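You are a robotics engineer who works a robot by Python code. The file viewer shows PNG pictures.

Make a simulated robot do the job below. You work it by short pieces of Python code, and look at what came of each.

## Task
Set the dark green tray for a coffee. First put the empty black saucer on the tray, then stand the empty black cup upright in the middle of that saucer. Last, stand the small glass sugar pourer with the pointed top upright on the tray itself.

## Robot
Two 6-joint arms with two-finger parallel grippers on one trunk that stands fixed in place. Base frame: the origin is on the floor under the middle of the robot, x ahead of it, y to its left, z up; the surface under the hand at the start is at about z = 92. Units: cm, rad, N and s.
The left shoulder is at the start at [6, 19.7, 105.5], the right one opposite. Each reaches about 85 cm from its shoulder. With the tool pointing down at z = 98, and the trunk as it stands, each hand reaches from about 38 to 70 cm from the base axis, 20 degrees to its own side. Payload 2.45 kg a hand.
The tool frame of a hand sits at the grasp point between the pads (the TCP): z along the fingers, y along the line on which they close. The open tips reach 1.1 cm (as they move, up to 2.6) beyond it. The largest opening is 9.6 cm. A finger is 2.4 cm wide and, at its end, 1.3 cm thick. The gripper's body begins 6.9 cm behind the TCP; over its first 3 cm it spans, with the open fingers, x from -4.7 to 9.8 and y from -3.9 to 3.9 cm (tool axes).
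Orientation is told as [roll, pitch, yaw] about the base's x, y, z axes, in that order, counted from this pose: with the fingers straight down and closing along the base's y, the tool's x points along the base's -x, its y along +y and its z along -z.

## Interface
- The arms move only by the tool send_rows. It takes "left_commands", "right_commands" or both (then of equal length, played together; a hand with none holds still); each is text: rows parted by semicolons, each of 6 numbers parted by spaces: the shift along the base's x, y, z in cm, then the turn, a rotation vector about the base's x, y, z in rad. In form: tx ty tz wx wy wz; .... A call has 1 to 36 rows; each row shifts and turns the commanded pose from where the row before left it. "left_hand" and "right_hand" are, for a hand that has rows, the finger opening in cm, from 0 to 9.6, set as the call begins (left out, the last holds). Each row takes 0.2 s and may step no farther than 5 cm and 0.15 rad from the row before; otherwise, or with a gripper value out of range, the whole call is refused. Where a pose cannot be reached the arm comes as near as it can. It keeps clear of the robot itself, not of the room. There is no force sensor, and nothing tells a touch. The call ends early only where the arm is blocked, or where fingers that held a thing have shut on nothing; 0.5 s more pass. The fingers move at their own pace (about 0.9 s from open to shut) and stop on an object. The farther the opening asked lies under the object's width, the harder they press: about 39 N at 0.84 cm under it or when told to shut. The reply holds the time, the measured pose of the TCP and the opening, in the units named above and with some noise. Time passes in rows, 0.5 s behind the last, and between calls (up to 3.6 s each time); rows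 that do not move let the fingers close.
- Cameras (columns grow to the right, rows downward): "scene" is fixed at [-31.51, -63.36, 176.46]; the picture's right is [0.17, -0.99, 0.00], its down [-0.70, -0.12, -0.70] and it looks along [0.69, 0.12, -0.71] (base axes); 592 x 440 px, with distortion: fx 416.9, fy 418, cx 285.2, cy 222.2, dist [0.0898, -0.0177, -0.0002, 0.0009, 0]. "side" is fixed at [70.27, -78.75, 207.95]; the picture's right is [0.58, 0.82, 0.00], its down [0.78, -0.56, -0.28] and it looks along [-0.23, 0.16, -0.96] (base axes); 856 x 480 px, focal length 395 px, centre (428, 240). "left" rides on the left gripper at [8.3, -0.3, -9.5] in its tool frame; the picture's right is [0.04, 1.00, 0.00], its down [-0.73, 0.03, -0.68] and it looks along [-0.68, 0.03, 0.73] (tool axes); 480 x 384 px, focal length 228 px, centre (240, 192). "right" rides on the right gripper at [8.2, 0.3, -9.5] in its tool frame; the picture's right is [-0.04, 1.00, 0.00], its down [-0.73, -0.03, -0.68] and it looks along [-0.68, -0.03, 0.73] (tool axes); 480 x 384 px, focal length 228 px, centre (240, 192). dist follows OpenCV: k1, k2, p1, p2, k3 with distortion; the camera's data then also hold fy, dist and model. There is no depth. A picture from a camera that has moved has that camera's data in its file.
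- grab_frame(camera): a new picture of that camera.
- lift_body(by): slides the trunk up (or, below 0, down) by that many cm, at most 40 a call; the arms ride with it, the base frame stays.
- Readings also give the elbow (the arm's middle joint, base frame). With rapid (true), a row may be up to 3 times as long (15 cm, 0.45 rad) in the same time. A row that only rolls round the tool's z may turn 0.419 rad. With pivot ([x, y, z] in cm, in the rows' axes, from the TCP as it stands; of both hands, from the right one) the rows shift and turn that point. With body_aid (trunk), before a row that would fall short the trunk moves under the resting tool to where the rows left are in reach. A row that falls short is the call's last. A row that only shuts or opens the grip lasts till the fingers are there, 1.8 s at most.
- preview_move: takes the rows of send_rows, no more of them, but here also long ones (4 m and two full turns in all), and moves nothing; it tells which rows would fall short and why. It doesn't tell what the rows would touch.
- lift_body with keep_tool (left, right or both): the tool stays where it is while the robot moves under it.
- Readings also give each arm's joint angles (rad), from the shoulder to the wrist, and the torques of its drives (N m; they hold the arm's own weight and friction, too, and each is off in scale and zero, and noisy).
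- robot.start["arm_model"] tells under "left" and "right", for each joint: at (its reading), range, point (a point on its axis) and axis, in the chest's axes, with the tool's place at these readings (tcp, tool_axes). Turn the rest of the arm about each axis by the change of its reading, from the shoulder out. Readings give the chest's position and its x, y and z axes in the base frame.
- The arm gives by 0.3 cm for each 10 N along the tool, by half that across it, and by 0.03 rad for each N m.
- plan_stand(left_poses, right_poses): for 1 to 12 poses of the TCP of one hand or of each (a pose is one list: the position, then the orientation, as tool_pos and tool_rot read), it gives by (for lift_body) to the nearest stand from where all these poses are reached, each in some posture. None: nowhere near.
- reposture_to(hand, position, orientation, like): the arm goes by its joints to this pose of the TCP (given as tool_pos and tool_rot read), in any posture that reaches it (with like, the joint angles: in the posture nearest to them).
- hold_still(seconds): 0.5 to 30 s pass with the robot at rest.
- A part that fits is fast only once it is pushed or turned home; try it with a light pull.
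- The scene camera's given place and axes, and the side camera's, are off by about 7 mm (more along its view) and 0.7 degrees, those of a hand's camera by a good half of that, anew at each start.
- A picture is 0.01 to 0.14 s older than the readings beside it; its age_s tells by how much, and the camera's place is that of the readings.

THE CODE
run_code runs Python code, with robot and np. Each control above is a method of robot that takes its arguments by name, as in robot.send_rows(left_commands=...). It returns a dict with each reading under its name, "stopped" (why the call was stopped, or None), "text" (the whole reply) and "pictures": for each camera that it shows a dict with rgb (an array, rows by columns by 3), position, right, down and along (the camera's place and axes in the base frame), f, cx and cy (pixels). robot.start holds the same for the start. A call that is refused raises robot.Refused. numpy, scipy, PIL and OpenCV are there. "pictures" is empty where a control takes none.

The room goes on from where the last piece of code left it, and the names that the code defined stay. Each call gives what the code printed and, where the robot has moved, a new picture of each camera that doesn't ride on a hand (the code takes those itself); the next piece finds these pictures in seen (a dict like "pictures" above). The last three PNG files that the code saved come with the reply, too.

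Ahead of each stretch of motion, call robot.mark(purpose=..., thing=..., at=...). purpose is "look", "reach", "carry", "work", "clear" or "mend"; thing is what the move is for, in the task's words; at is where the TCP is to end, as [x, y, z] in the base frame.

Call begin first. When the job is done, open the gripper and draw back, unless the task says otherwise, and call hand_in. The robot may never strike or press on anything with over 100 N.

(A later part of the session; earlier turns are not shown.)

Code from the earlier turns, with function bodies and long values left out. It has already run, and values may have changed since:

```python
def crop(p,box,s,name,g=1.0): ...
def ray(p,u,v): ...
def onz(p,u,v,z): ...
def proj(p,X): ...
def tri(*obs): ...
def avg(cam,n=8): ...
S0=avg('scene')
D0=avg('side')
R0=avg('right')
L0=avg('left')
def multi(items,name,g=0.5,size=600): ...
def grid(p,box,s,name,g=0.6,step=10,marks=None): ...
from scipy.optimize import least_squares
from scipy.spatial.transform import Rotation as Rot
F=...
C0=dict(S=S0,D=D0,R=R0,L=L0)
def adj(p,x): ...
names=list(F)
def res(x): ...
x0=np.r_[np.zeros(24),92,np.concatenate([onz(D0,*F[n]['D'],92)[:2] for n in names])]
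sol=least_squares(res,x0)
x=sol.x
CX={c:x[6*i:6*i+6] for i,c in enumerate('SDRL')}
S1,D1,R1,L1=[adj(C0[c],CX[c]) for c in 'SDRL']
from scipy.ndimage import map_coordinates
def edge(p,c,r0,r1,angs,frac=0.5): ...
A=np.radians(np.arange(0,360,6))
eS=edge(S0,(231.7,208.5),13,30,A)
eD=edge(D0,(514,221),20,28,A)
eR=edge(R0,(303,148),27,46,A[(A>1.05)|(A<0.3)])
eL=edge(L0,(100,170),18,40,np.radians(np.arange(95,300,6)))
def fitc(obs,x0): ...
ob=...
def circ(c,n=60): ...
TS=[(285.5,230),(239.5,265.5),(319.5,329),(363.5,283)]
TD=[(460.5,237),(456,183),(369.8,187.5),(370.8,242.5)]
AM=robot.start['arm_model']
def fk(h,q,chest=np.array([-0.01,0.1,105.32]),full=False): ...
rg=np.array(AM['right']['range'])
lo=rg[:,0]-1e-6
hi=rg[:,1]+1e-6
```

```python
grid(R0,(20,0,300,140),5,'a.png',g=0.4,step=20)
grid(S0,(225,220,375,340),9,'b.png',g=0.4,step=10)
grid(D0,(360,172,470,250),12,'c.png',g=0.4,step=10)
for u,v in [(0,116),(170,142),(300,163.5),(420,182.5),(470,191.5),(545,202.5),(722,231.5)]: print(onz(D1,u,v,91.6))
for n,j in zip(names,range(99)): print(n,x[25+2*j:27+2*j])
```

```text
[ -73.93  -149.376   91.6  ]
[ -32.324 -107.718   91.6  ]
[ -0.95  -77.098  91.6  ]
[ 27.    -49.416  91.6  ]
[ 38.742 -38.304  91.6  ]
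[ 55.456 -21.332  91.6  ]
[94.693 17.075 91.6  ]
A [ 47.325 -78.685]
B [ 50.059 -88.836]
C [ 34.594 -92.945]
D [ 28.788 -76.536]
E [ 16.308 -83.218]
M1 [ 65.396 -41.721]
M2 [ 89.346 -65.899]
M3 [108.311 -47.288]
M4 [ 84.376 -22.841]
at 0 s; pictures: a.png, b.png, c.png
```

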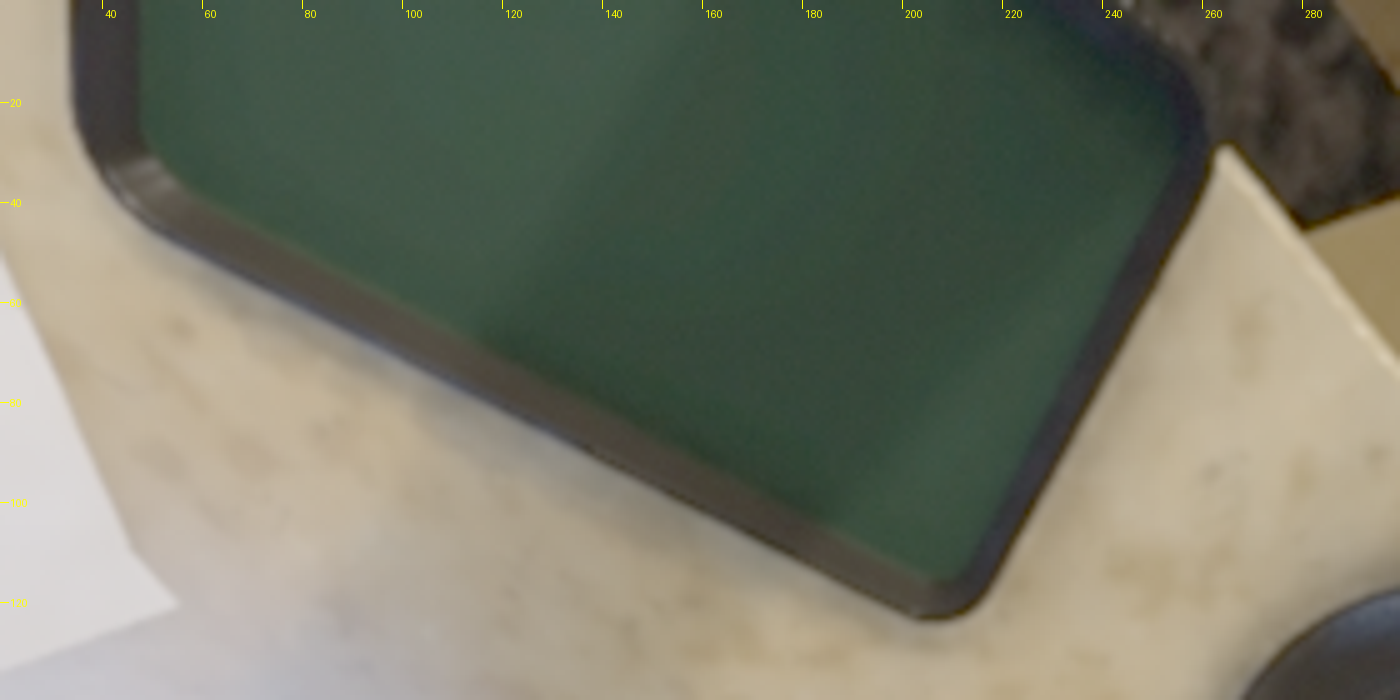

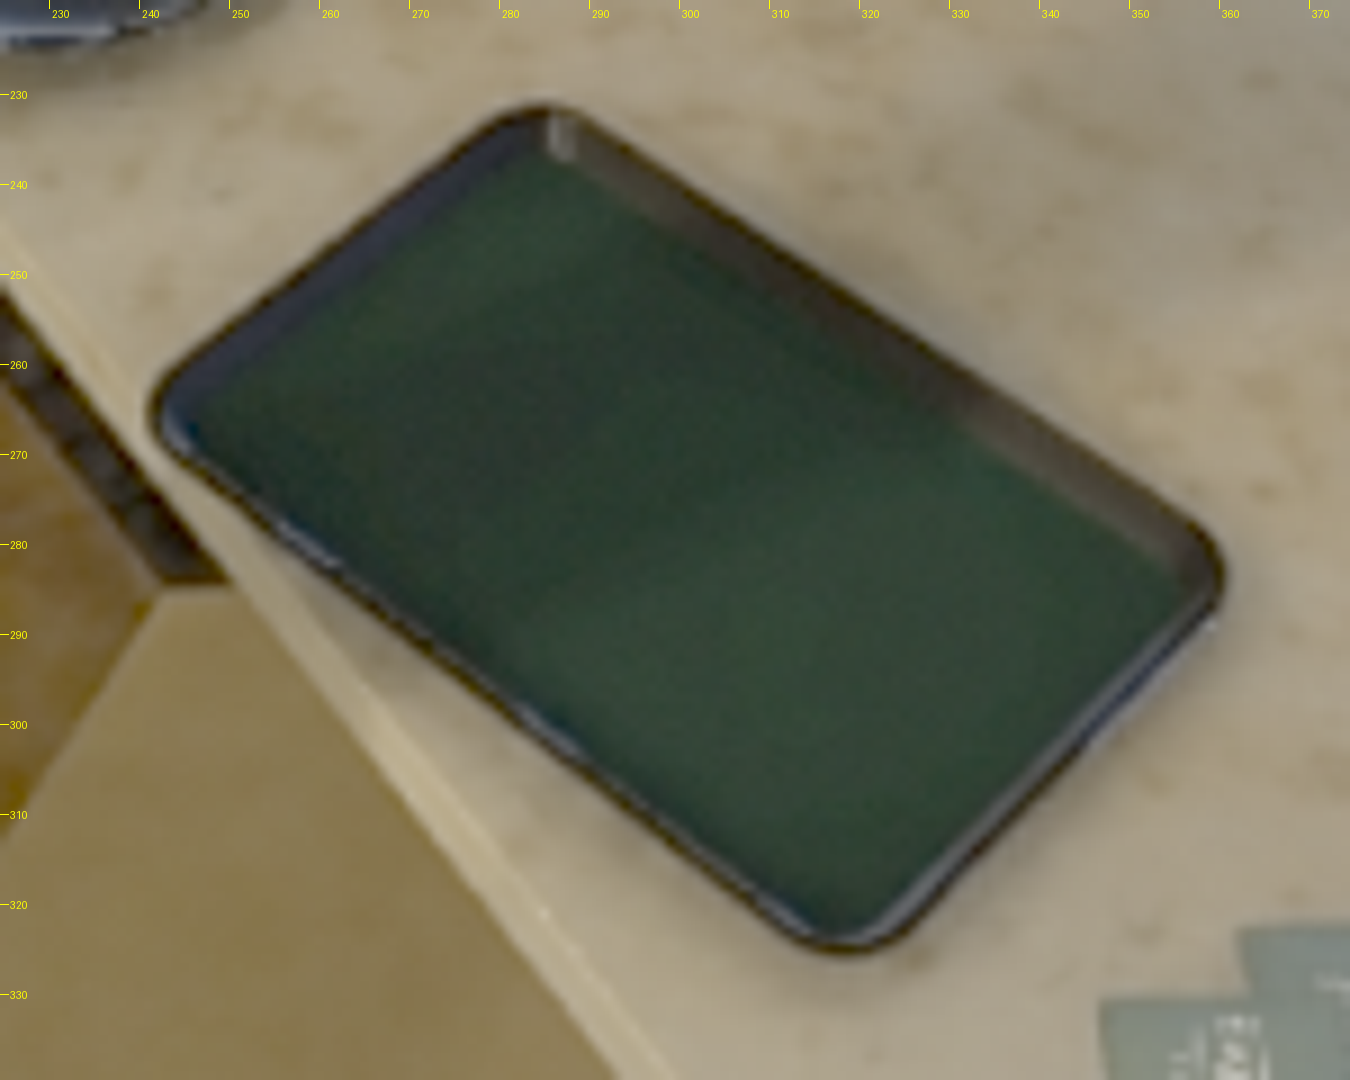

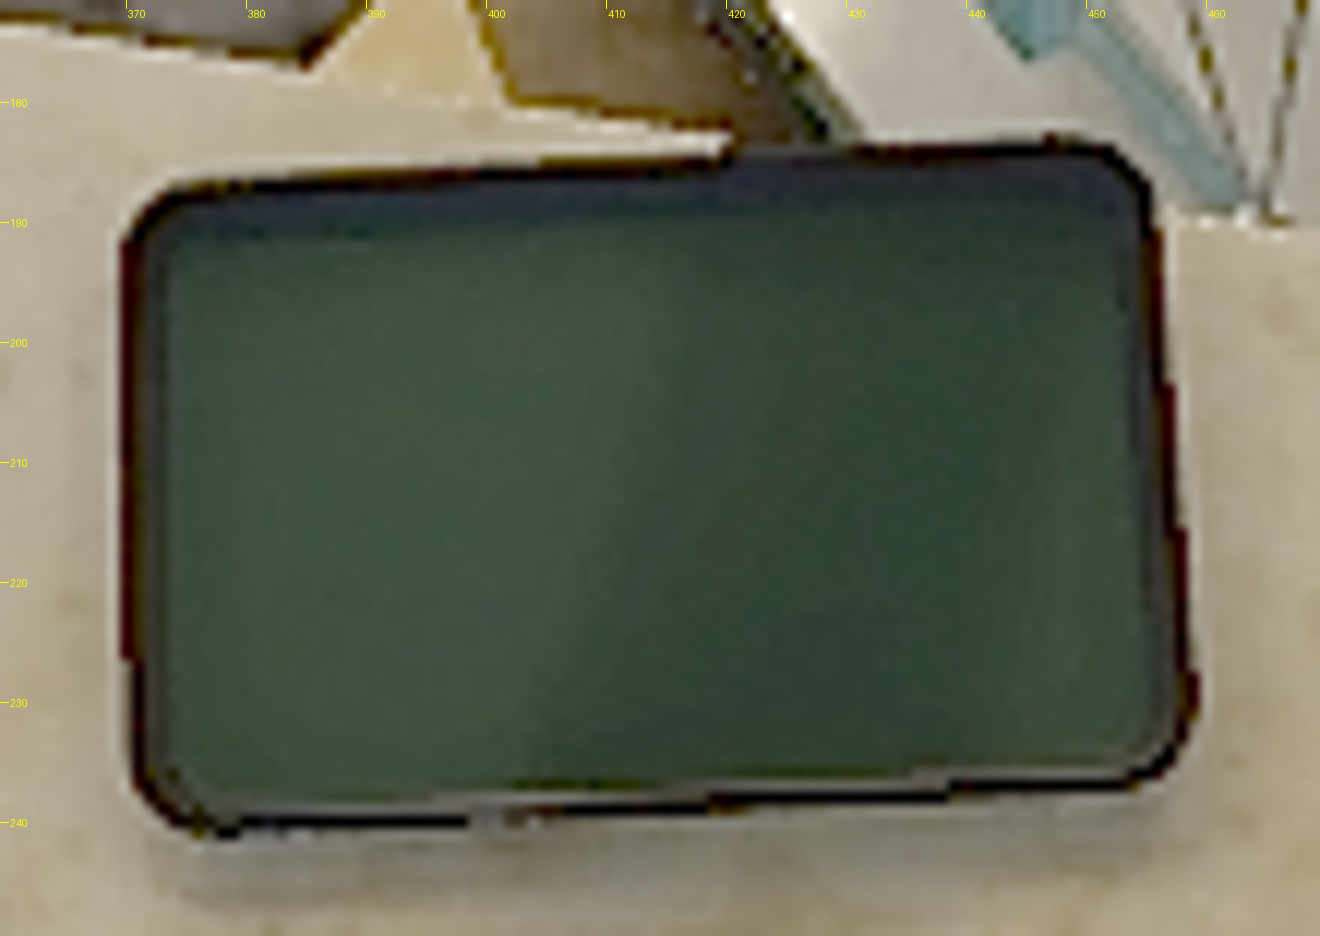

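```python
def rr_sd(P,t,L,W,rc):
    c,s=np.cos(t[2]),np.sin(t[2]); d=np.atleast_2d(P)[:,:2]-t[:2]
    q=np.abs(np.c_[d@[c,s],d@[-s,c]])-[L/2-rc,W/2-rc]
    return np.linalg.norm(np.maximum(q,0),axis=1)+np.minimum(q.max(1),0)-rc
def rr_loc(L,W,rc,step=0.6):
    pts=[];nn=[]
    cs=[(L/2-rc,W/2-rc),(-L/2+rc,W/2-rc),(-L/2+rc,-W/2+rc),(L/2-rc,-W/2+rc)]
    for i in range(4):
        for a in np.linspace(i*np.pi/2,(i+1)*np.pi/2,6):
            n=np.array([np.cos(a),np.sin(a)]);pts.append(cs[i]+rc*n);nn.append(n)
        p0=pts[-1];p1=np.array(cs[(i+1)%4])+rc*n;m=int(np.linalg.norm(p1-p0)/step)
        for k in range(1,m): pts.append(p0+(p1-p0)*k/m);nn.append(n)
    return np.array(pts),np.array(nn)
def rr_pts(t,L,W,rc,z):
    p,n=rr_loc(L,W,rc);c,s=np.cos(t[2]),np.sin(t[2]);M=np.array([[c,s],[-s,c]])
    return np.c_[p@M+t[:2],np.full(len(p),z)],np.c_[n@M,np.zeros(len(p))]
def snap(p,X,N,w=3,thr=8,img=None):
    g=p['rgb'][...,0].astype(float) if img is None else img
    a=proj(p,X);b=proj(p,X+0.1*N);out=[]
    T=np.cross(N,[0,0,1]);tt=proj(p,X+0.1*T)-a
    for k,(u,v,t) in enumerate(zip(a,b,tt)):
        n=np.array([t[1],-t[0]]);n/=np.linalg.norm(n)+1e-9
        if n@(v-u)<0:n=-n
        if not(w+1<u[0]<g.shape[1]-w-1 and w+1<u[1]<g.shape[0]-w-1):continue
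        s=np.arange(-w,w,0.1);q=u+s[:,None]*n
        val=map_coordinates(g,[q[:,1]-.5,q[:,0]-.5],order=1)
        d=np.convolve(np.gradient(val),np.ones(11),'same');d[:6]=0;d[-6:]=0
        i=np.argmax(d)
        if d[i]>thr and 6<i<len(s)-7: out.append(q[i])
    return np.array(out)
ty=np.array([34.55,-56.95,np.radians(57.2),26.8,17.7,2,93])
for it in range(2):
    X,N=rr_pts(ty[:3],*ty[3:])
    E=[(p,snap(p,X,N,w,15)) for p,w in((S1,3),(D1,3),(R1,6),(L1,5))]
    s=least_squares(lambda t:np.concatenate([rr_sd(np.array([onz(p,u,v,t[6]) for u,v in e]),t[:3],*t[3:6]) for p,e in E]),ty,loss='soft_l1',f_scale=.08);ty=s.x
    print(ty,np.degrees(ty[2]),np.median(abs(s.fun)),[len(e) for p,e in E])
# floor boundary points
fl=[(R1,20+140/5,60/5),(R1,20+400/5,297/5),(R1,20+700/5,458/5),(R1,20+1060/5,400/5),(R1,20+1100/5,45/5),(S1,225+400/9,220+252/9),(S1,225+1000/9,220+455/9),(D1,360+700/12,172+222/12),(D1,360+170/12,172+500/12),(D1,360+1130/12,172+500/12)]
for z in (92.2,92,91.8,91.6): print(z,rr_sd(np.array([onz(p,u,v,z) for p,u,v in fl]),ty[:3],*ty[3:6]))
print('edge',onz(R1,20+1235/5,150/5,91.6),onz(R1,20+1400/5,355/5,91.6),onz(S1,225+545/9,220+912/9,91.6),onz(L1,30,72,91.6),onz(L1,90,123,91.6))
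for z in (90,89,88): print(z,onz(S1,225+490/9,220+912/9,z))
```

```text
[ 34.496 -56.902   1.001  27.226  18.094   2.449  93.041] 57.34907422977832 0.05181308757622505 [140, 135, 74, 30]
[ 34.515 -56.895   1.001  27.251  18.108   2.443  93.02 ] 57.36051140668606 0.04767690839773309 [136, 128, 72, 21]
92.2 [-1.217 -1.439 -1.349 -0.812 -1.05  -1.337 -1.392 -1.673 -1.183 -1.301]
92 [-1.111 -1.345 -1.255 -0.787 -1.063 -1.211 -1.252 -1.587 -1.16  -1.282]
91.8 [-1.005 -1.251 -1.161 -0.762 -1.076 -1.086 -1.111 -1.502 -1.136 -1.262]
91.6 [-0.899 -1.157 -1.066 -0.738 -1.089 -0.96  -0.971 -1.416 -1.112 -1.243]
edge [ 35.417 -40.886  91.6  ] [ 40.943 -35.522  91.6  ] [ 21.314 -55.408  91.6  ] [ 34.154 -40.083  91.6  ] [ 42.971 -33.728  91.6  ]
90 [ 22.045 -53.829  90.   ]
89 [ 22.658 -53.719  89.   ]
88 [ 23.271 -53.609  88.   ]
at 0 s; pictures: none, as the robot has not moved
```

```python
rad=np.radians;deg=np.degrees
R_DOWN=np.diag([-1.,1,-1])
def rpy2R(r): return Rot.from_euler('xyz',r).as_matrix()@R_DOWN
def R2rpy(R): return Rot.from_matrix(R@R_DOWN.T).as_euler('xyz')
def Rz(a): return Rot.from_rotvec([0,0,rad(a)]).as_matrix()
def ori(head,pitch,roll=0):
    # heading azimuth, pitch below level, roll 0: camera under the tool; +90: camera on the left, -90: on the right, 180: on top
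    h,p=rad(head),rad(pitch)
    z=np.array([np.cos(h)*np.cos(p),np.sin(h)*np.cos(p),-np.sin(p)]);y=np.array([-np.sin(h),np.cos(h),0]);x=np.cross(y,z)
    return np.c_[x,y,z]@Rz(roll)
def uv(a): return np.array([np.cos(rad(a)),np.sin(rad(a)),0])
IDX=[0,1,3,4,5,6]
def ik(h,P,R,q0,cz=105.32):
    ch=np.array([-0.01,0.1,cz]);q=np.array(q0,float)
    def f(v):
        qq=q.copy();qq[IDX]=v;p,M=fk(h,qq,ch)
        return np.r_[p-P,20*Rot.from_matrix(M@R.T).as_rotvec(),0.02*(v-q[IDX])]
    s=least_squares(f,q[IDX],method='lm');o=q.copy();o[IDX]=s.x
    return o,np.linalg.norm(s.fun[:6])
SH=np.array([5.95,-19.62,0])
q=np.array(AM['right']['at'])
print(ori(-90,0,-90))
for P_,R_ in [([35,-44,95],ori(0,90)),([32,-41,95],ori(0,90)),([32,-37,99],ori(-90,60,-90)),([32,-35,97],ori(-90,30,-90)),([32,-34,92.3],ori(-90,0,-90)),([32,-39.5,92.3],ori(-90,0,-90)),([32,-39.5,97],ori(-90,3,-90)),([42,-52,97],ori(-80,3,-90)),([50,-68,97],ori(-72,3,-90)),([52,-80,96],ori(-72,4,-90)),([64,-76,96],ori(-55,4,-90)),([73,-68,96],ori(-42,4,-90))]:
    q,e=ik('right',np.array(P_),R_,q,102);print(P_,q,round(e,2),fk('right',q,np.array([0,.1,102]),True)[2][3])
for rch in (82,83,83.5,84,84.3):
    P_=SH+rch*uv(-34)+[0,0,95.8]
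    print(rch,robot.plan_stand(right_poses=[list(P_)+list(R2rpy(ori(-40,4.5,-90)))])['text'])
# finger pad geometry
Rt=rpy2R(robot.start['right_tool_rot']);Pt=np.array(robot.start['right_tool_pos'])
for u,v in [(655,327),(728,445),(690,500),(637,385)]:
    d=Rt.T@ray(R1,u/2,v/2);o=Rt.T@(R1['position']-Pt);print(o+d*(4.8-o[1])/d[1])
for u,v in [(313,338),(246,452),(285,507),(335,393)]:
    d=Rt.T@ray(R1,u/2,v/2);o=Rt.T@(R1['position']-Pt);print(o+d*(-4.8-o[1])/d[1])
```

```text
[[-1.  0.  0.]
 [-0.  0. -1.]
 [-0. -1.  0.]]
[35, -44, 95] [ 0.549  0.112  0.     1.954 -0.376  0.923 -0.343] 0.0 [ 12.151 -34.454 131.732]
[32, -41, 95] [ 0.521  0.011  0.     2.115 -0.398  0.876 -0.286] 0.0 [  9.355 -32.922 132.891]
[32, -37, 99] [ 0.016 -0.033  0.     2.333 -1.02   1.118  0.593] 0.0 [  8.381 -31.172 133.681]
[32, -35, 97] [-0.212  0.343  0.     2.49  -1.317  1.469  1.267] 0.0 [ 20.217 -27.141 131.71 ]
[32, -34, 92.3] [-0.15   0.947  0.     2.419 -1.345  1.878  1.804] 0.0 [ 34.886 -21.239 119.308]
[32, -39.5, 92.3] [ 0.048  0.879  0.     2.455 -1.548  1.923  1.775] 0.0 [ 33.968 -27.262 119.203]
[32, -39.5, 97] [-0.028  0.668  0.     2.509 -1.532  1.867  1.607] 0.0 [ 29.456 -27.257 125.024]
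[42, -52, 97] [ 0.338  0.594  0.     2.223 -2.149  1.692  1.225] 0.0 [ 26.397 -35.205 123.897]
[50, -68, 97] [ 0.629  0.679  0.     1.703 -2.51   1.223  1.023] 0.0 [ 25.186 -40.927 119.749]
[52, -80, 96] [ 0.777  0.873  0.     1.164 -2.527  0.859  0.898] 0.0 [ 25.866 -44.458 113.106]
[64, -76, 96] [ 0.691  1.037  0.     0.84  -2.677  0.579  0.915] 0.0 [ 29.548 -42.755 108.604]
[73, -68, 96] [ 0.58   1.146  0.     0.667 -2.802  0.429  0.975] 0.0 [ 32.701 -39.69  106.08 ]
82 by: None
83 by: None
83.5 by: None
84 by: None
84.3 by: None
[0.831 4.8   0.564]
[ 1.361  4.8   -3.98 ]
[-0.959  4.8   -3.694]
[-1.487  4.8    0.738]
[ 0.516 -4.8    1.026]
[ 1.062 -4.8   -3.582]
[-1.24  -4.8   -3.445]
[-1.83  -4.8    1.159]
at 0 s; pictures: scene, side
```

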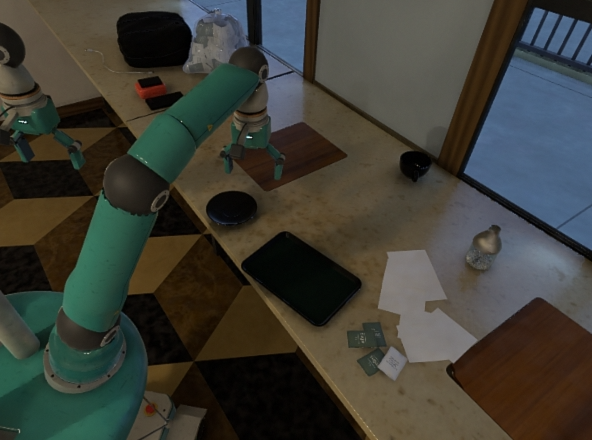

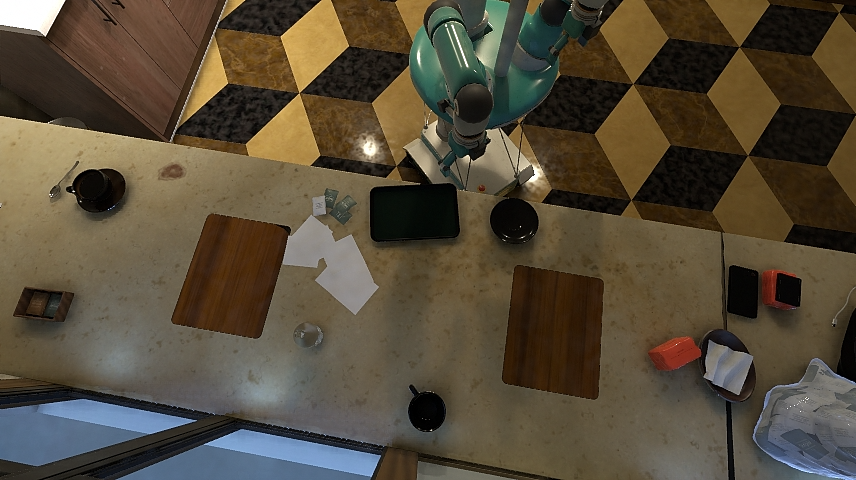

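```python
CMD={'right':(np.array(robot.start['right_tool_pos']),rpy2R(robot.start['right_tool_rot'])),'left':(np.array(robot.start['left_tool_pos']),rpy2R(robot.start['left_tool_rot']))}
def rows_of(poses,h='right'):
    P0,R0_=CMD[h];out=[]
    for P_,R_ in poses:
        P_=np.array(P_,float)
        out.append(' '.join('%.4f'%a for a in np.r_[P_-P0,Rot.from_matrix(R_@R0_.T).as_rotvec()]));P0,R0_=P_,R_
    return '; '.join(out)
def prev(poses,h='right'):
    try: return robot.preview_move(**{h+'_commands':rows_of(poses,h)})['text']
    except robot.Refused as e: return 'REFUSED '+str(e)
base=[([35,-44,95],ori(0,90)),([32,-41,95],ori(0,90)),([32,-37,99],ori(-90,60,-90)),([32,-35,97],ori(-90,30,-90)),([32,-34,92.3],ori(-90,0,-90)),([32,-39.5,92.3],ori(-90,0,-90)),([32,-39.5,97],ori(-90,3,-90)),([42,-52,97],ori(-80,3,-90)),([50,-68,97],ori(-72,3,-90))]
print(prev(base))
for z in (96,101):
  for rch in (80,82,83,84):
    print(z,rch,prev(base+[(SH+rch*uv(-34)+[0,0,z],ori(-43,4.5,-90))]))
```

```text
every row is in reach
96 80 every row is in reach
96 82 every row is in reach
96 83 every row is in reach
96 84 every row is in reach
101 80 every row is in reach
101 82 every row is in reach
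101 83 every row is in reach
101 84 every row is in reach
at 0 s; pictures: scene, side
```

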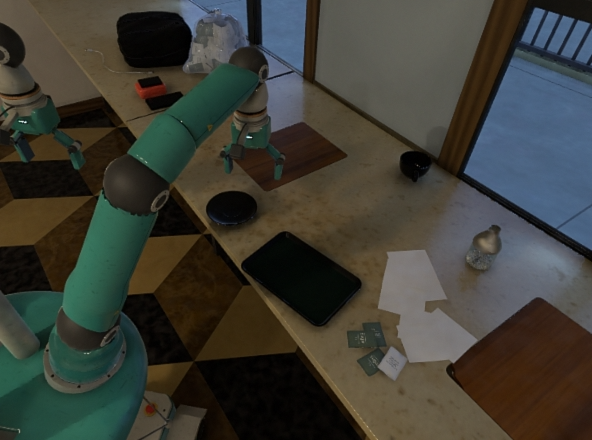

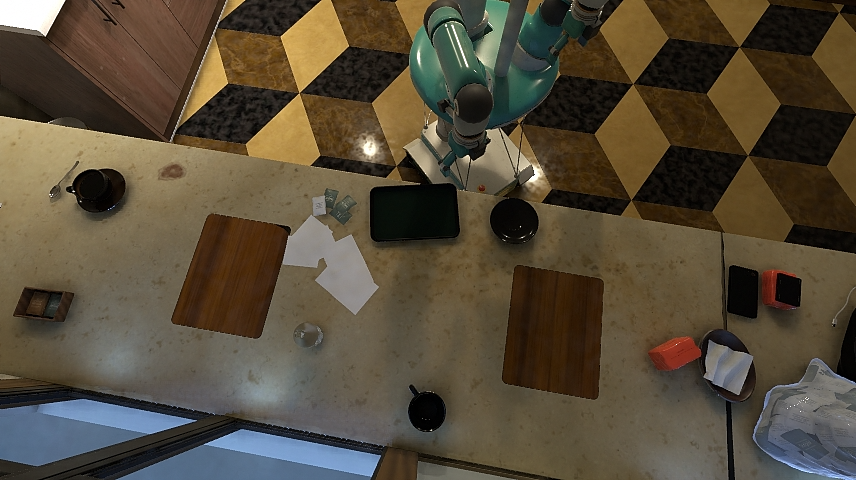

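```python
for rch in (84.5,85,86,88):
    print(rch,prev(base+[(SH+rch*uv(-34)+[0,0,96],ori(-43,4.5,-90))]))
print('pourer',prev(base+[([48,-101.8,96],ori(-66,8,-90))]))
print('handle',prev(base+[([75,-86.3,96],ori(-48,8,-90))]))
def lathe(c,prof,n=40): return np.vstack([circ([c[0],c[1],z,r],n) for r,z in prof])
cup=np.array([82.65,-86.6]);pour=np.array([48.0,-101.8]);ZT=91.6
cp=[(4.85,97.4),(4.6,95.5),(3.8,93.5),(2.3,91.8)];pp=[(3.5,ZT+.4),(3.55,98.8),(1.1,102),(1.1,104.5)]
for p,box,s,n in[(S1,(390,140,520,280),8,'a.png'),(D1,(285,310,455,440),7,'b.png')]:
    grid(p,box,s,n,g=.5,marks=[('red',lathe(cup,cp)),('red',lathe(pour,pp))])
grid(D0,(45,155,140,225),10,'c.png',g=.5)
```

```text
84.5 right hand would fall short: row 10 (row 10: the arm is stretched; short by 0.9 cm and 0.017 rad; no clear posture reaches the last pose from here; with body_aid the robot looks for a place from which the rows are in reach)
85 right hand would fall short: row 10 (row 10: the arm is stretched; short by 1.6 cm and 0.035 rad; no clear posture reaches the last pose from here; with body_aid the robot looks for a place from which the rows are in reach)
86 right hand would fall short: row 10 (row 10: the arm is stretched; short by 2.9 cm and 0.052 rad; no clear posture reaches the last pose from here; with body_aid the robot looks for a place from which the rows are in reach)
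88 right hand would fall short: row 10 (row 10: the arm is stretched; short by 5.4 cm and 0.105 rad; no clear posture reaches the last pose from here; with body_aid the robot looks for a place from which the rows are in reach)
pourer right hand would fall short: row 10 (row 10: the arm is stretched; short by 9.7 cm and 0.035 rad; no clear posture reaches the last pose from here; with body_aid the robot looks for a place from which the rows are in reach)
handle right hand would fall short: row 10 (row 10: the arm is stretched; short by 12.6 cm and 0.175 rad; no clear posture reaches the last pose from here; with body_aid the robot looks for a place from which the rows are in reach)
at 0 s; pictures: scene, side, a.png, b.png, c.png
```

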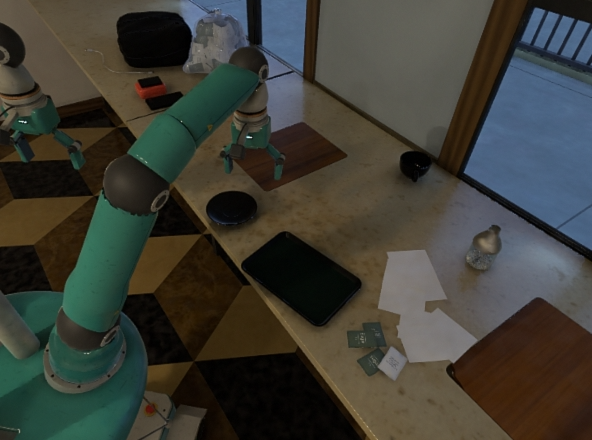

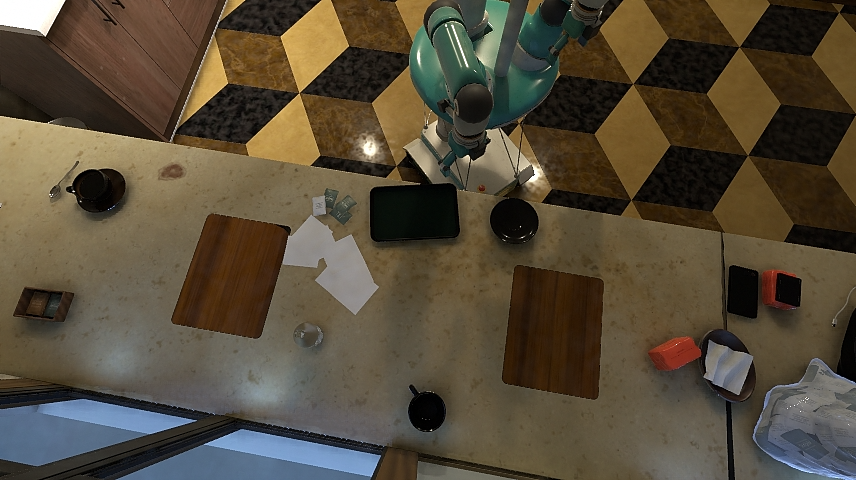

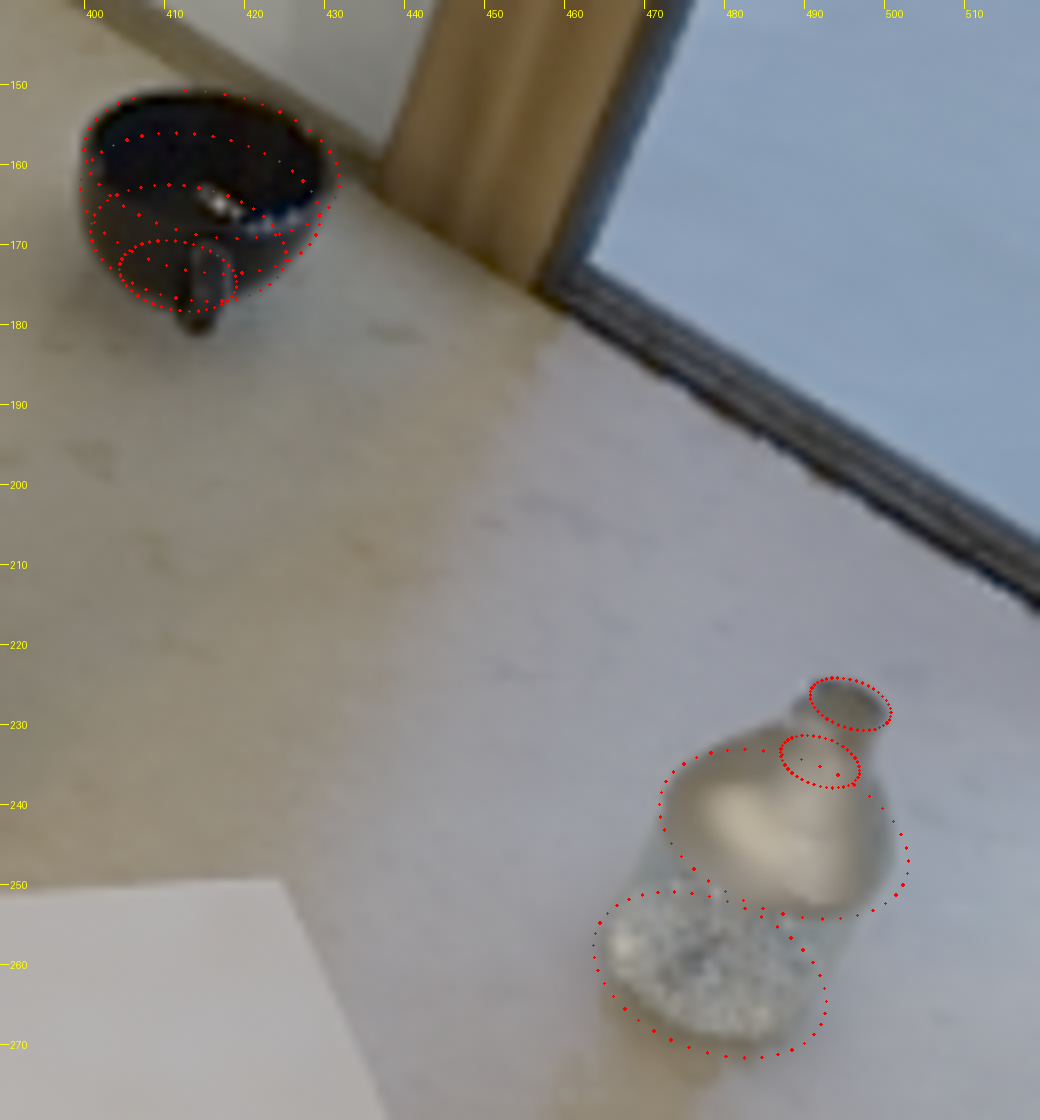

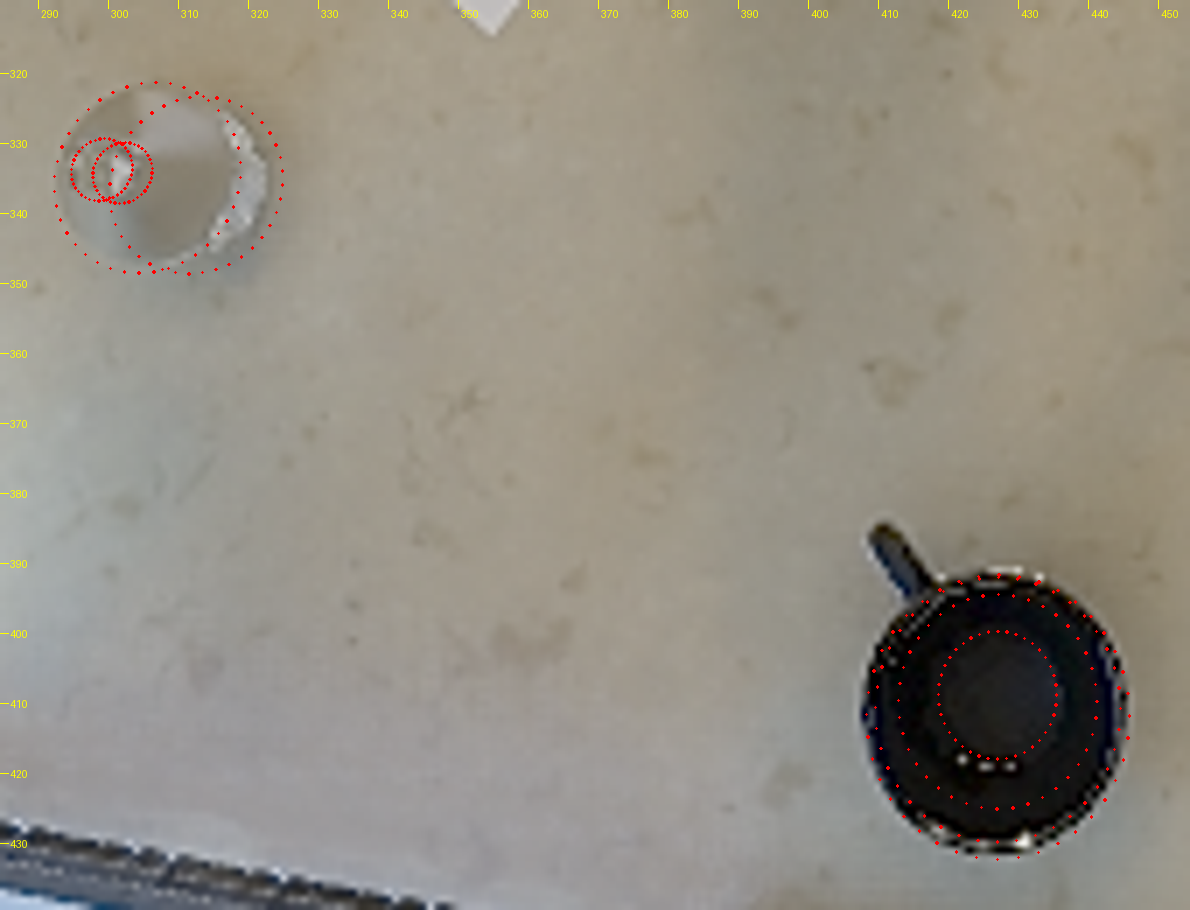

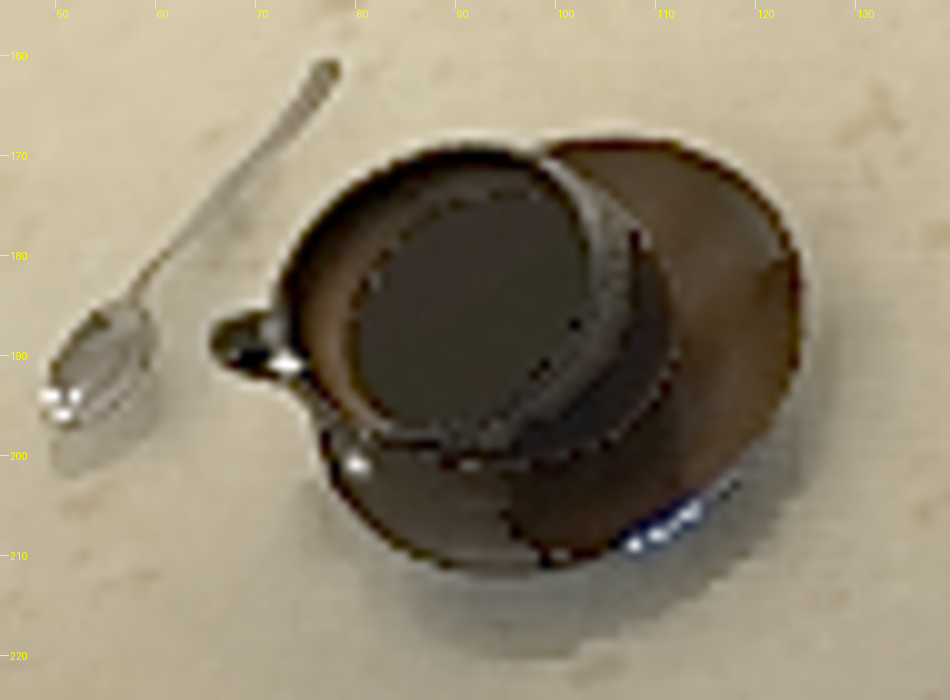

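```python
from scipy.optimize import brentq
def hook_pose(C,nd,s,r,alpha=25,cc=(1.8,0),pitch=4.5,z=95.8):
    # C object centre, nd azimuth of push; edge azimuth nd+90
    e=nd+90;head=e+alpha
    Cc=np.r_[C[:2],0]-uv(nd)*(r+2.44)-uv(e)*s
    T=Cc-uv(head)*cc[0]-uv(head+90)*cc[1];T[2]=z
    return T,ori(head,pitch,-90)
def wr(P_,R_): return P_-22.16*R_[:,2]
def az(v): return deg(np.arctan2(v[1],v[0]))
def sweep(C,s,r,rend,wmax=61.3,gmax=80,ds=1,**k):
    C=np.r_[C[:2],0.];out=[]
    while True:
        a=az(C-SH)
        f=lambda g:np.linalg.norm((wr(*hook_pose(C,a-90-g,s,r,**k))-SH)[:2])-wmax
        g=gmax if f(gmax)<0 else brentq(f,6,gmax)
        nd=a-90-g;out.append((C.copy(),nd,g,hook_pose(C,nd,s,r,**k)))
        if np.linalg.norm(C-SH)<rend: return out
        C=C+uv(nd)*ds
for nm,C,s_,r,re in(('pour',pour,19,3.3,80),('cup',cup,21.3,4.4,84)):
    q=np.array([0.7,1.1,0,0.6,-2.3,0.5,0.9])
    for C_,nd,g,(T,R_) in sweep(C,s_,r,re)[::3]:
        q,e=ik('right',T,R_,q,101)
        print(nm,C_[:2].round(1),round(np.linalg.norm(C_-SH),1),round(nd),round(g),T.round(1),round(az(R_[:,2])),q.round(2))
print('mat2',[onz(D1,u,v,91.7).round(1) for u,v in[(291,228),(260,339),(171,322),(210,213)]])
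print('paper',[onz(D1,u,v,91.7).round(1) for u,v in[(283,264),(317,268),(315,280.2),(355.5,315),(379,286.7)]])
print('back',[onz(D1,u,v,91.7).round(1) for u,v in[(285,427),(385,447),(420,454),(520,469)]],onz(S1,457,175,91.7),onz(S1,437,164,91.7))
```

```text
pour [  48.  -101.8] 92.3 -191 38 [ 56.7 -82.4  95.8] -76 [ 0.73  1.12  0.    0.59 -2.18  0.7   0.48]
pour [  45.1 -101.2] 90.5 -195 41 [ 55.2 -82.5  95.8] -80 [ 0.72  1.12  0.    0.59 -2.12  0.78  0.44]
pour [  42.2 -100.3] 88.5 -199 44 [ 53.7 -82.5  95.8] -84 [ 0.72  1.13  0.    0.59 -2.08  0.85  0.42]
pour [ 39.4 -99.3] 86.4 -204 47 [ 52.3 -82.4  95.8] -89 [ 0.71  1.13  0.    0.59 -2.03  0.93  0.4 ]
pour [ 36.7 -98. ] 84.2 -208 50 [ 50.8 -82.1  95.8] -93 [ 0.71  1.13  0.    0.59 -2.    1.    0.38]
pour [ 34.1 -96.5] 81.9 -212 53 [ 49.3 -81.8  95.8] -97 [ 0.7   1.13  0.    0.59 -1.97  1.08  0.37]
pour [ 31.6 -94.8] 79.5 -217 56 [ 47.9 -81.3  95.8] -102 [ 0.7   1.13  0.    0.59 -1.93  1.15  0.36]
cup [ 82.6 -86.6] 101.8 -151 20 [ 76.7 -63.6  95.8] -36 [ 0.52  1.18  0.    0.59 -2.86  0.34  1.01]
cup [ 80. -88.] 100.8 -155 22 [ 75.9 -64.6  95.8] -40 [ 0.52  1.18  0.    0.59 -2.67  0.39  0.84]
cup [ 77.2 -89.2] 99.6 -159 25 [ 74.9 -65.6  95.8] -44 [ 0.51  1.19  0.    0.59 -2.53  0.45  0.72]
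cup [ 74.4 -90.2] 98.3 -164 28 [ 73.8 -66.5  95.8] -49 [ 0.51  1.19  0.    0.59 -2.43  0.51  0.63]
cup [ 71.5 -90.9] 96.9 -168 31 [ 72.7 -67.3  95.8] -53 [ 0.5   1.19  0.    0.59 -2.34  0.57  0.56]
cup [ 68.6 -91.5] 95.3 -172 33 [ 71.5 -68.   95.8] -57 [ 0.5   1.19  0.    0.59 -2.27  0.64  0.51]
cup [ 65.6 -91.8] 93.6 -176 36 [ 70.2 -68.6  95.8] -61 [ 0.49  1.19  0.    0.59 -2.22  0.71  0.47]
cup [ 62.6 -91.9] 91.9 -181 39 [ 68.9 -69.1  95.8] -66 [ 0.49  1.19  0.    0.59 -2.17  0.78  0.44]
cup [ 59.6 -91.8] 90.0 -185 41 [ 67.5 -69.5  95.8] -70 [ 0.49  1.19  0.    0.59 -2.12  0.85  0.41]
cup [ 56.6 -91.5] 87.9 -189 44 [ 66.1 -69.8  95.8] -74 [ 0.48  1.19  0.    0.59 -2.09  0.92  0.4 ]
cup [ 53.7 -91. ] 85.8 -193 47 [ 64.7 -70.   95.8] -78 [ 0.48  1.19  0.    0.59 -2.05  0.99  0.38]
cup [ 50.7 -90.2] 83.6 -197 49 [ 63.3 -70.1  95.8] -82 [ 0.48  1.2   0.    0.59 -2.02  1.05  0.37]
mat2 [array([ 16.4, -90.5,  91.7]), array([  40. , -114.4,   91.7]), array([  21. , -132.8,   91.7]), array([  -2.5, -108.4,   91.7])]
paper [array([ 24.8, -98.2,  91.7]), array([ 31.8, -90.6,  91.7]), array([ 34.6, -93. ,  91.7]), array([ 50.1, -88.7,  91.7]), array([ 47.2, -78.6,  91.7])]
back [array([  64.1, -120.2,   91.7]), array([  83.8, -101.1,   91.7]), array([ 90.6, -94.6,  91.7]), array([108.8, -75.3,  91.7])] [  84.684 -100.793   91.7  ] [ 89.628 -95.013  91.7  ]
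at 0 s; pictures: none, as the robot has not moved
```

```python
def wl(k,z=91.7): 
    xs=np.arange(70,125,1.); return np.c_[xs,xs-k,np.full(len(xs),z)]
grid(D1,(370,420,570,480),7,'a.png',g=.5,marks=[('red',wl(184.6))])
grid(S1,(320,70,480,200),8,'b.png',g=.5,marks=[('red',wl(184.6))])
grid(R1,(0,200,240,340),5,'c.png',g=.6,marks=[('red',wl(184.6))])
```

```text
at 0 s; pictures: a.png, b.png, c.png
```

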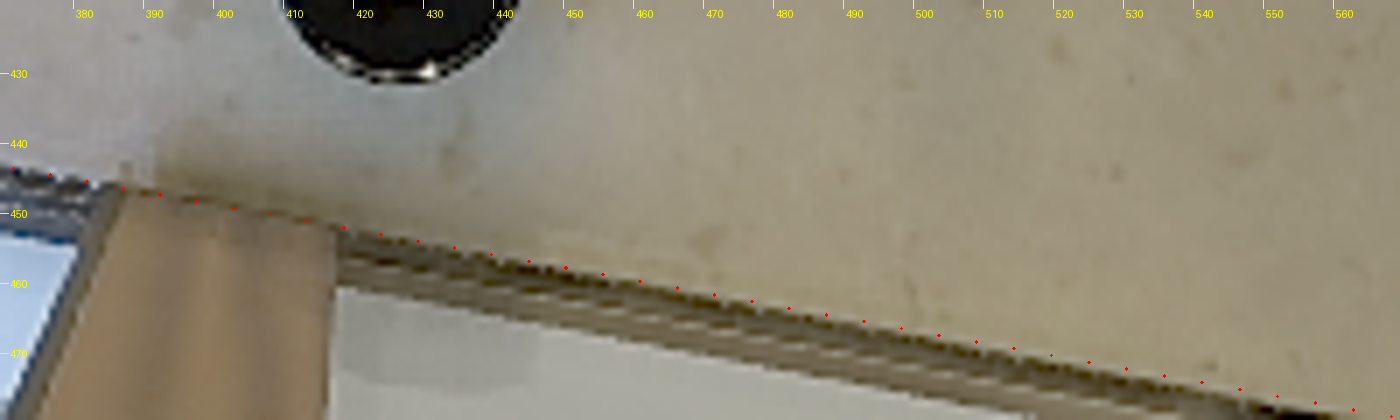

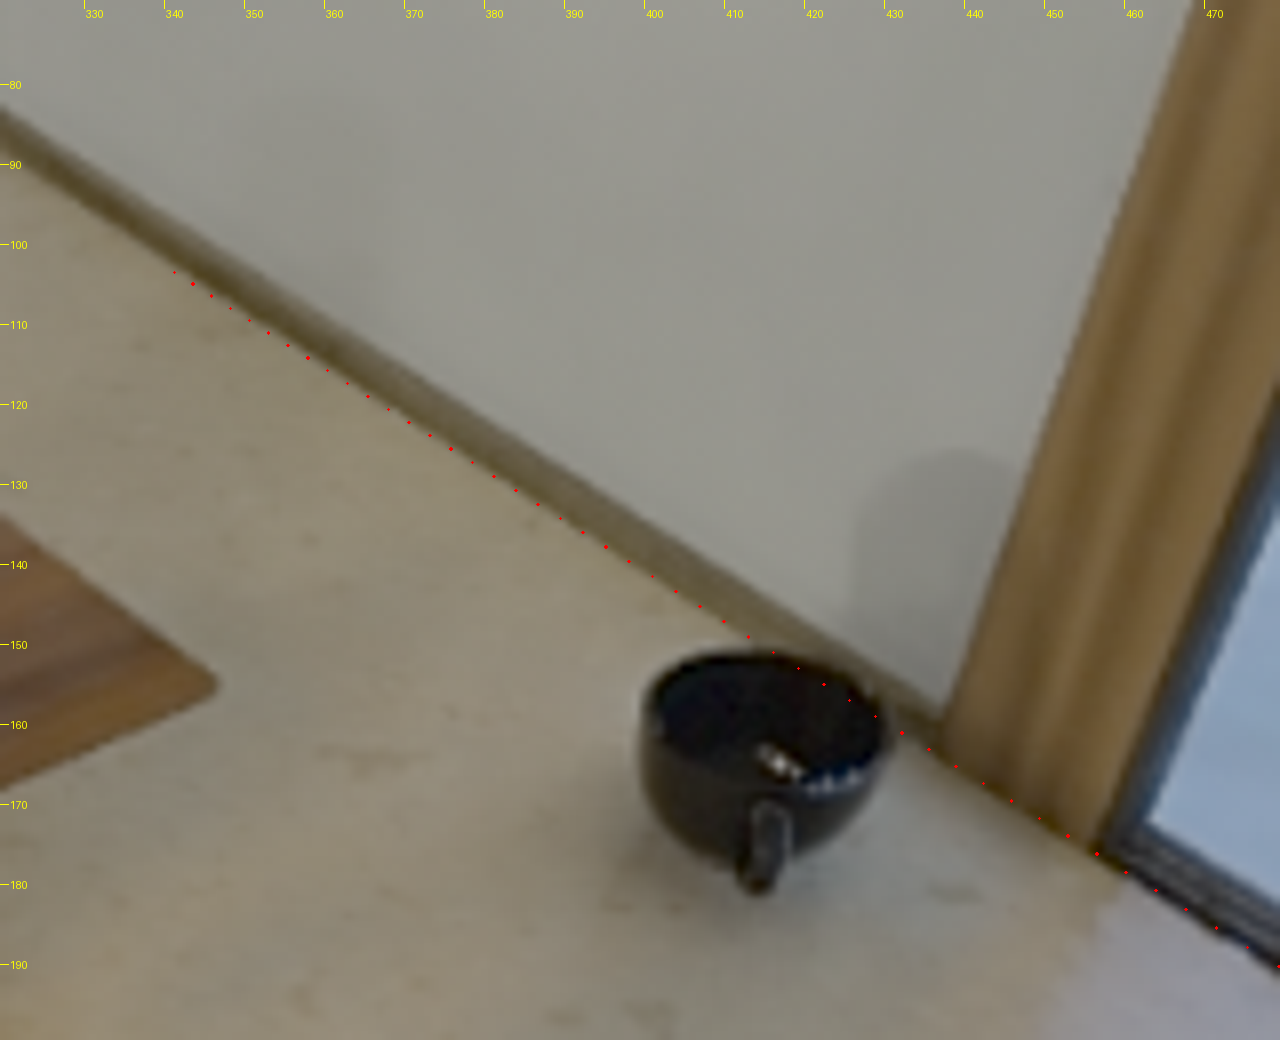

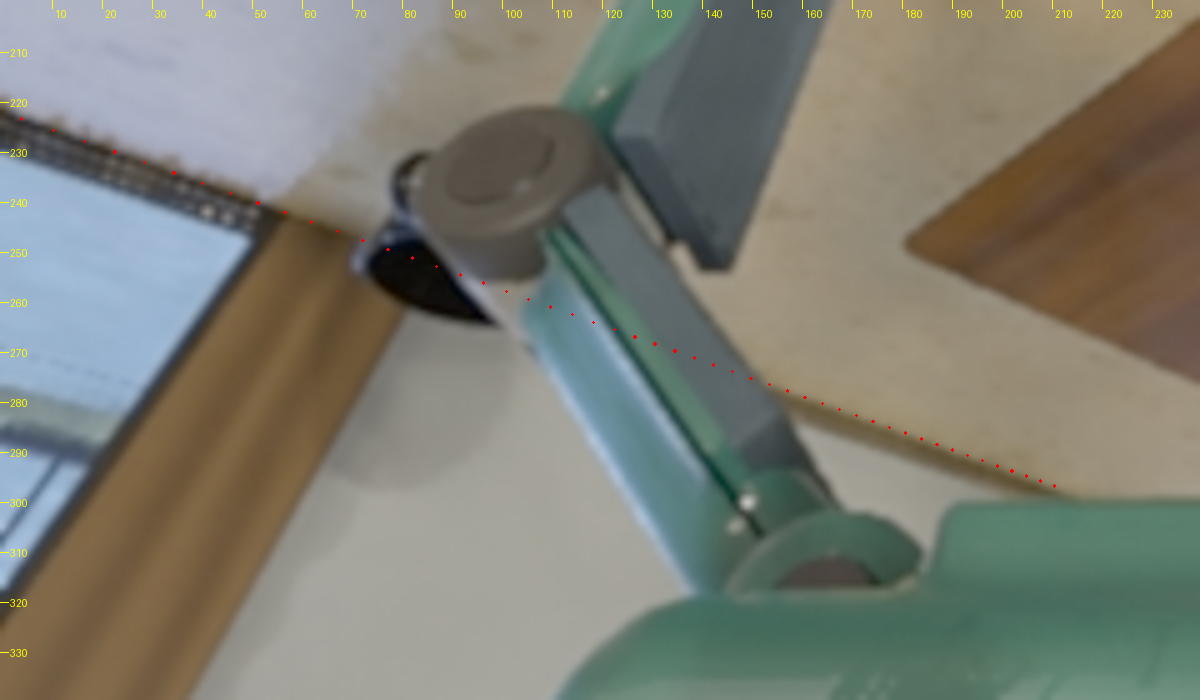

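```python
from scipy.spatial.transform import Slerp
from scipy.ndimage import gaussian_filter1d
def path(wps,h='right',v=3.5,w=0.11,blend=1.5,ramp=3,start=None):
    W=[start or CMD[h]]+[(np.array(p,float),R) for p,R in wps]
    Ps=np.array([p for p,R in W]);Rs=Rot.from_matrix([R for p,R in W])
    d=[max(np.linalg.norm(Ps[i+1]-Ps[i])/v,(Rs[i+1]*Rs[i].inv()).magnitude()/w,1e-3) for i in range(len(W)-1)]
    s=np.r_[0,np.cumsum(d)];n=800;t=np.linspace(0,s[-1],n)
    Pd=np.stack([np.interp(t,s,Ps[:,k]) for k in range(3)],1);Q=Slerp(s,Rs)(np.clip(t,0,s[-1])).as_quat()
    for i in range(1,n):
        if Q[i]@Q[i-1]<0:Q[i]*=-1
    Z=np.c_[Pd,Q]
    if blend>0 and len(W)>2:
        sg=min(blend/v/(s[-1]/n),n/5)
        Z=gaussian_filter1d(np.vstack([2*Z[0]-Z[:0:-1],Z,2*Z[-1]-Z[-2::-1]]),sg,axis=0)[n-1:2*n-1]
    m=1
    while True:
        sp=np.minimum(1,np.minimum(np.arange(1,m+1),np.arange(m,0,-1))/ramp)
        if sp.sum()>=s[-1]:break
        m+=1
    tt=np.cumsum(sp)/sp.sum()*s[-1]
    Zs=np.stack([np.interp(tt,t,Z[:,k]) for k in range(7)],1)
    return [(z[:3],Rot.from_quat(z[3:]).as_matrix()) for z in Zs]
LAST={}
def send(poses,h='right',gap=None):
    global LAST
    assert len(poses)<=36,len(poses)
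    kw={h+'_commands':rows_of(poses,h)}
    if gap is not None: kw[h+'_hand']=gap
    r=robot.send_rows(**kw);LAST=r
    P_,R_=np.array(r[h+'_tool_pos']),rpy2R(r[h+'_tool_rot'])
    print(len(poses),'rows; stopped',r['stopped'],'pos',P_,'err',(P_-poses[-1][0]).round(2),Rot.from_matrix(R_@poses[-1][1].T).as_rotvec().round(3),'gap',r[h+'_finger_gap'],'\n q',r[h+'_joint angles'],'tq',r[h+'_joint torques'],'chest',r['chest position'])
    CMD[h]=(np.array(poses[-1][0],float),poses[-1][1]) if not r['stopped'] else (P_,R_)
    if r['stopped']: print(r['text']); raise RuntimeError('stopped')
    return r
def shot(h='right',n=6):
    ims=[];ps=[];rs=[]
    for i in range(n):
        r=robot.grab_frame(camera=h);ps.append(r['pictures'][h]);rs.append(r)
    p=dict(ps[-1])
    for k in('rgb','position','right','down','along'):p[k]=np.mean([np.array(a[k],float) for a in ps],0)
    if h+'_tool_pos' in rs[0]:
        p['T']=np.mean([r[h+'_tool_pos'] for r in rs],0);p['R']=Rot.from_matrix([rpy2R(r[h+'_tool_rot']) for r in rs]).mean().as_matrix()
    elif h in CMD:
        p['T']=np.array(LAST[h+'_tool_pos']);p['R']=rpy2R(LAST[h+'_tool_rot'])
    return p
robot.mark(purpose='reach',thing='dark green tray',at=[35.3,-45.3,95])
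r=send(path([([35.3,-45.3,98.5],ori(0,90))]),gap=0)
H1=shot();print(H1['T'],H1['position'])
X,N=rr_pts(ty[:3],*ty[3:])
grid(H1,(0,0,480,384),3,'a.png',g=.5,step=40,marks=[('red',X)])
```

```text
9 rows; stopped None pos [ 35.3  -45.19  98.66] err [0.   0.11 0.16] [0.001 0.005 0.002] gap 0.01 
 q [0.567, 0.124, 0.0, 1.908, -0.363, 0.953, -0.379] tq [-2.59, -10.94, 0.12, -5.9, 0.02, 0.12, -0.01] chest [-0.02, 0.1, 105.32]
[ 35.3  -45.19  98.66] [ 27.01 -44.95 107.99]
at 3 s; pictures: scene, side, a.png
```

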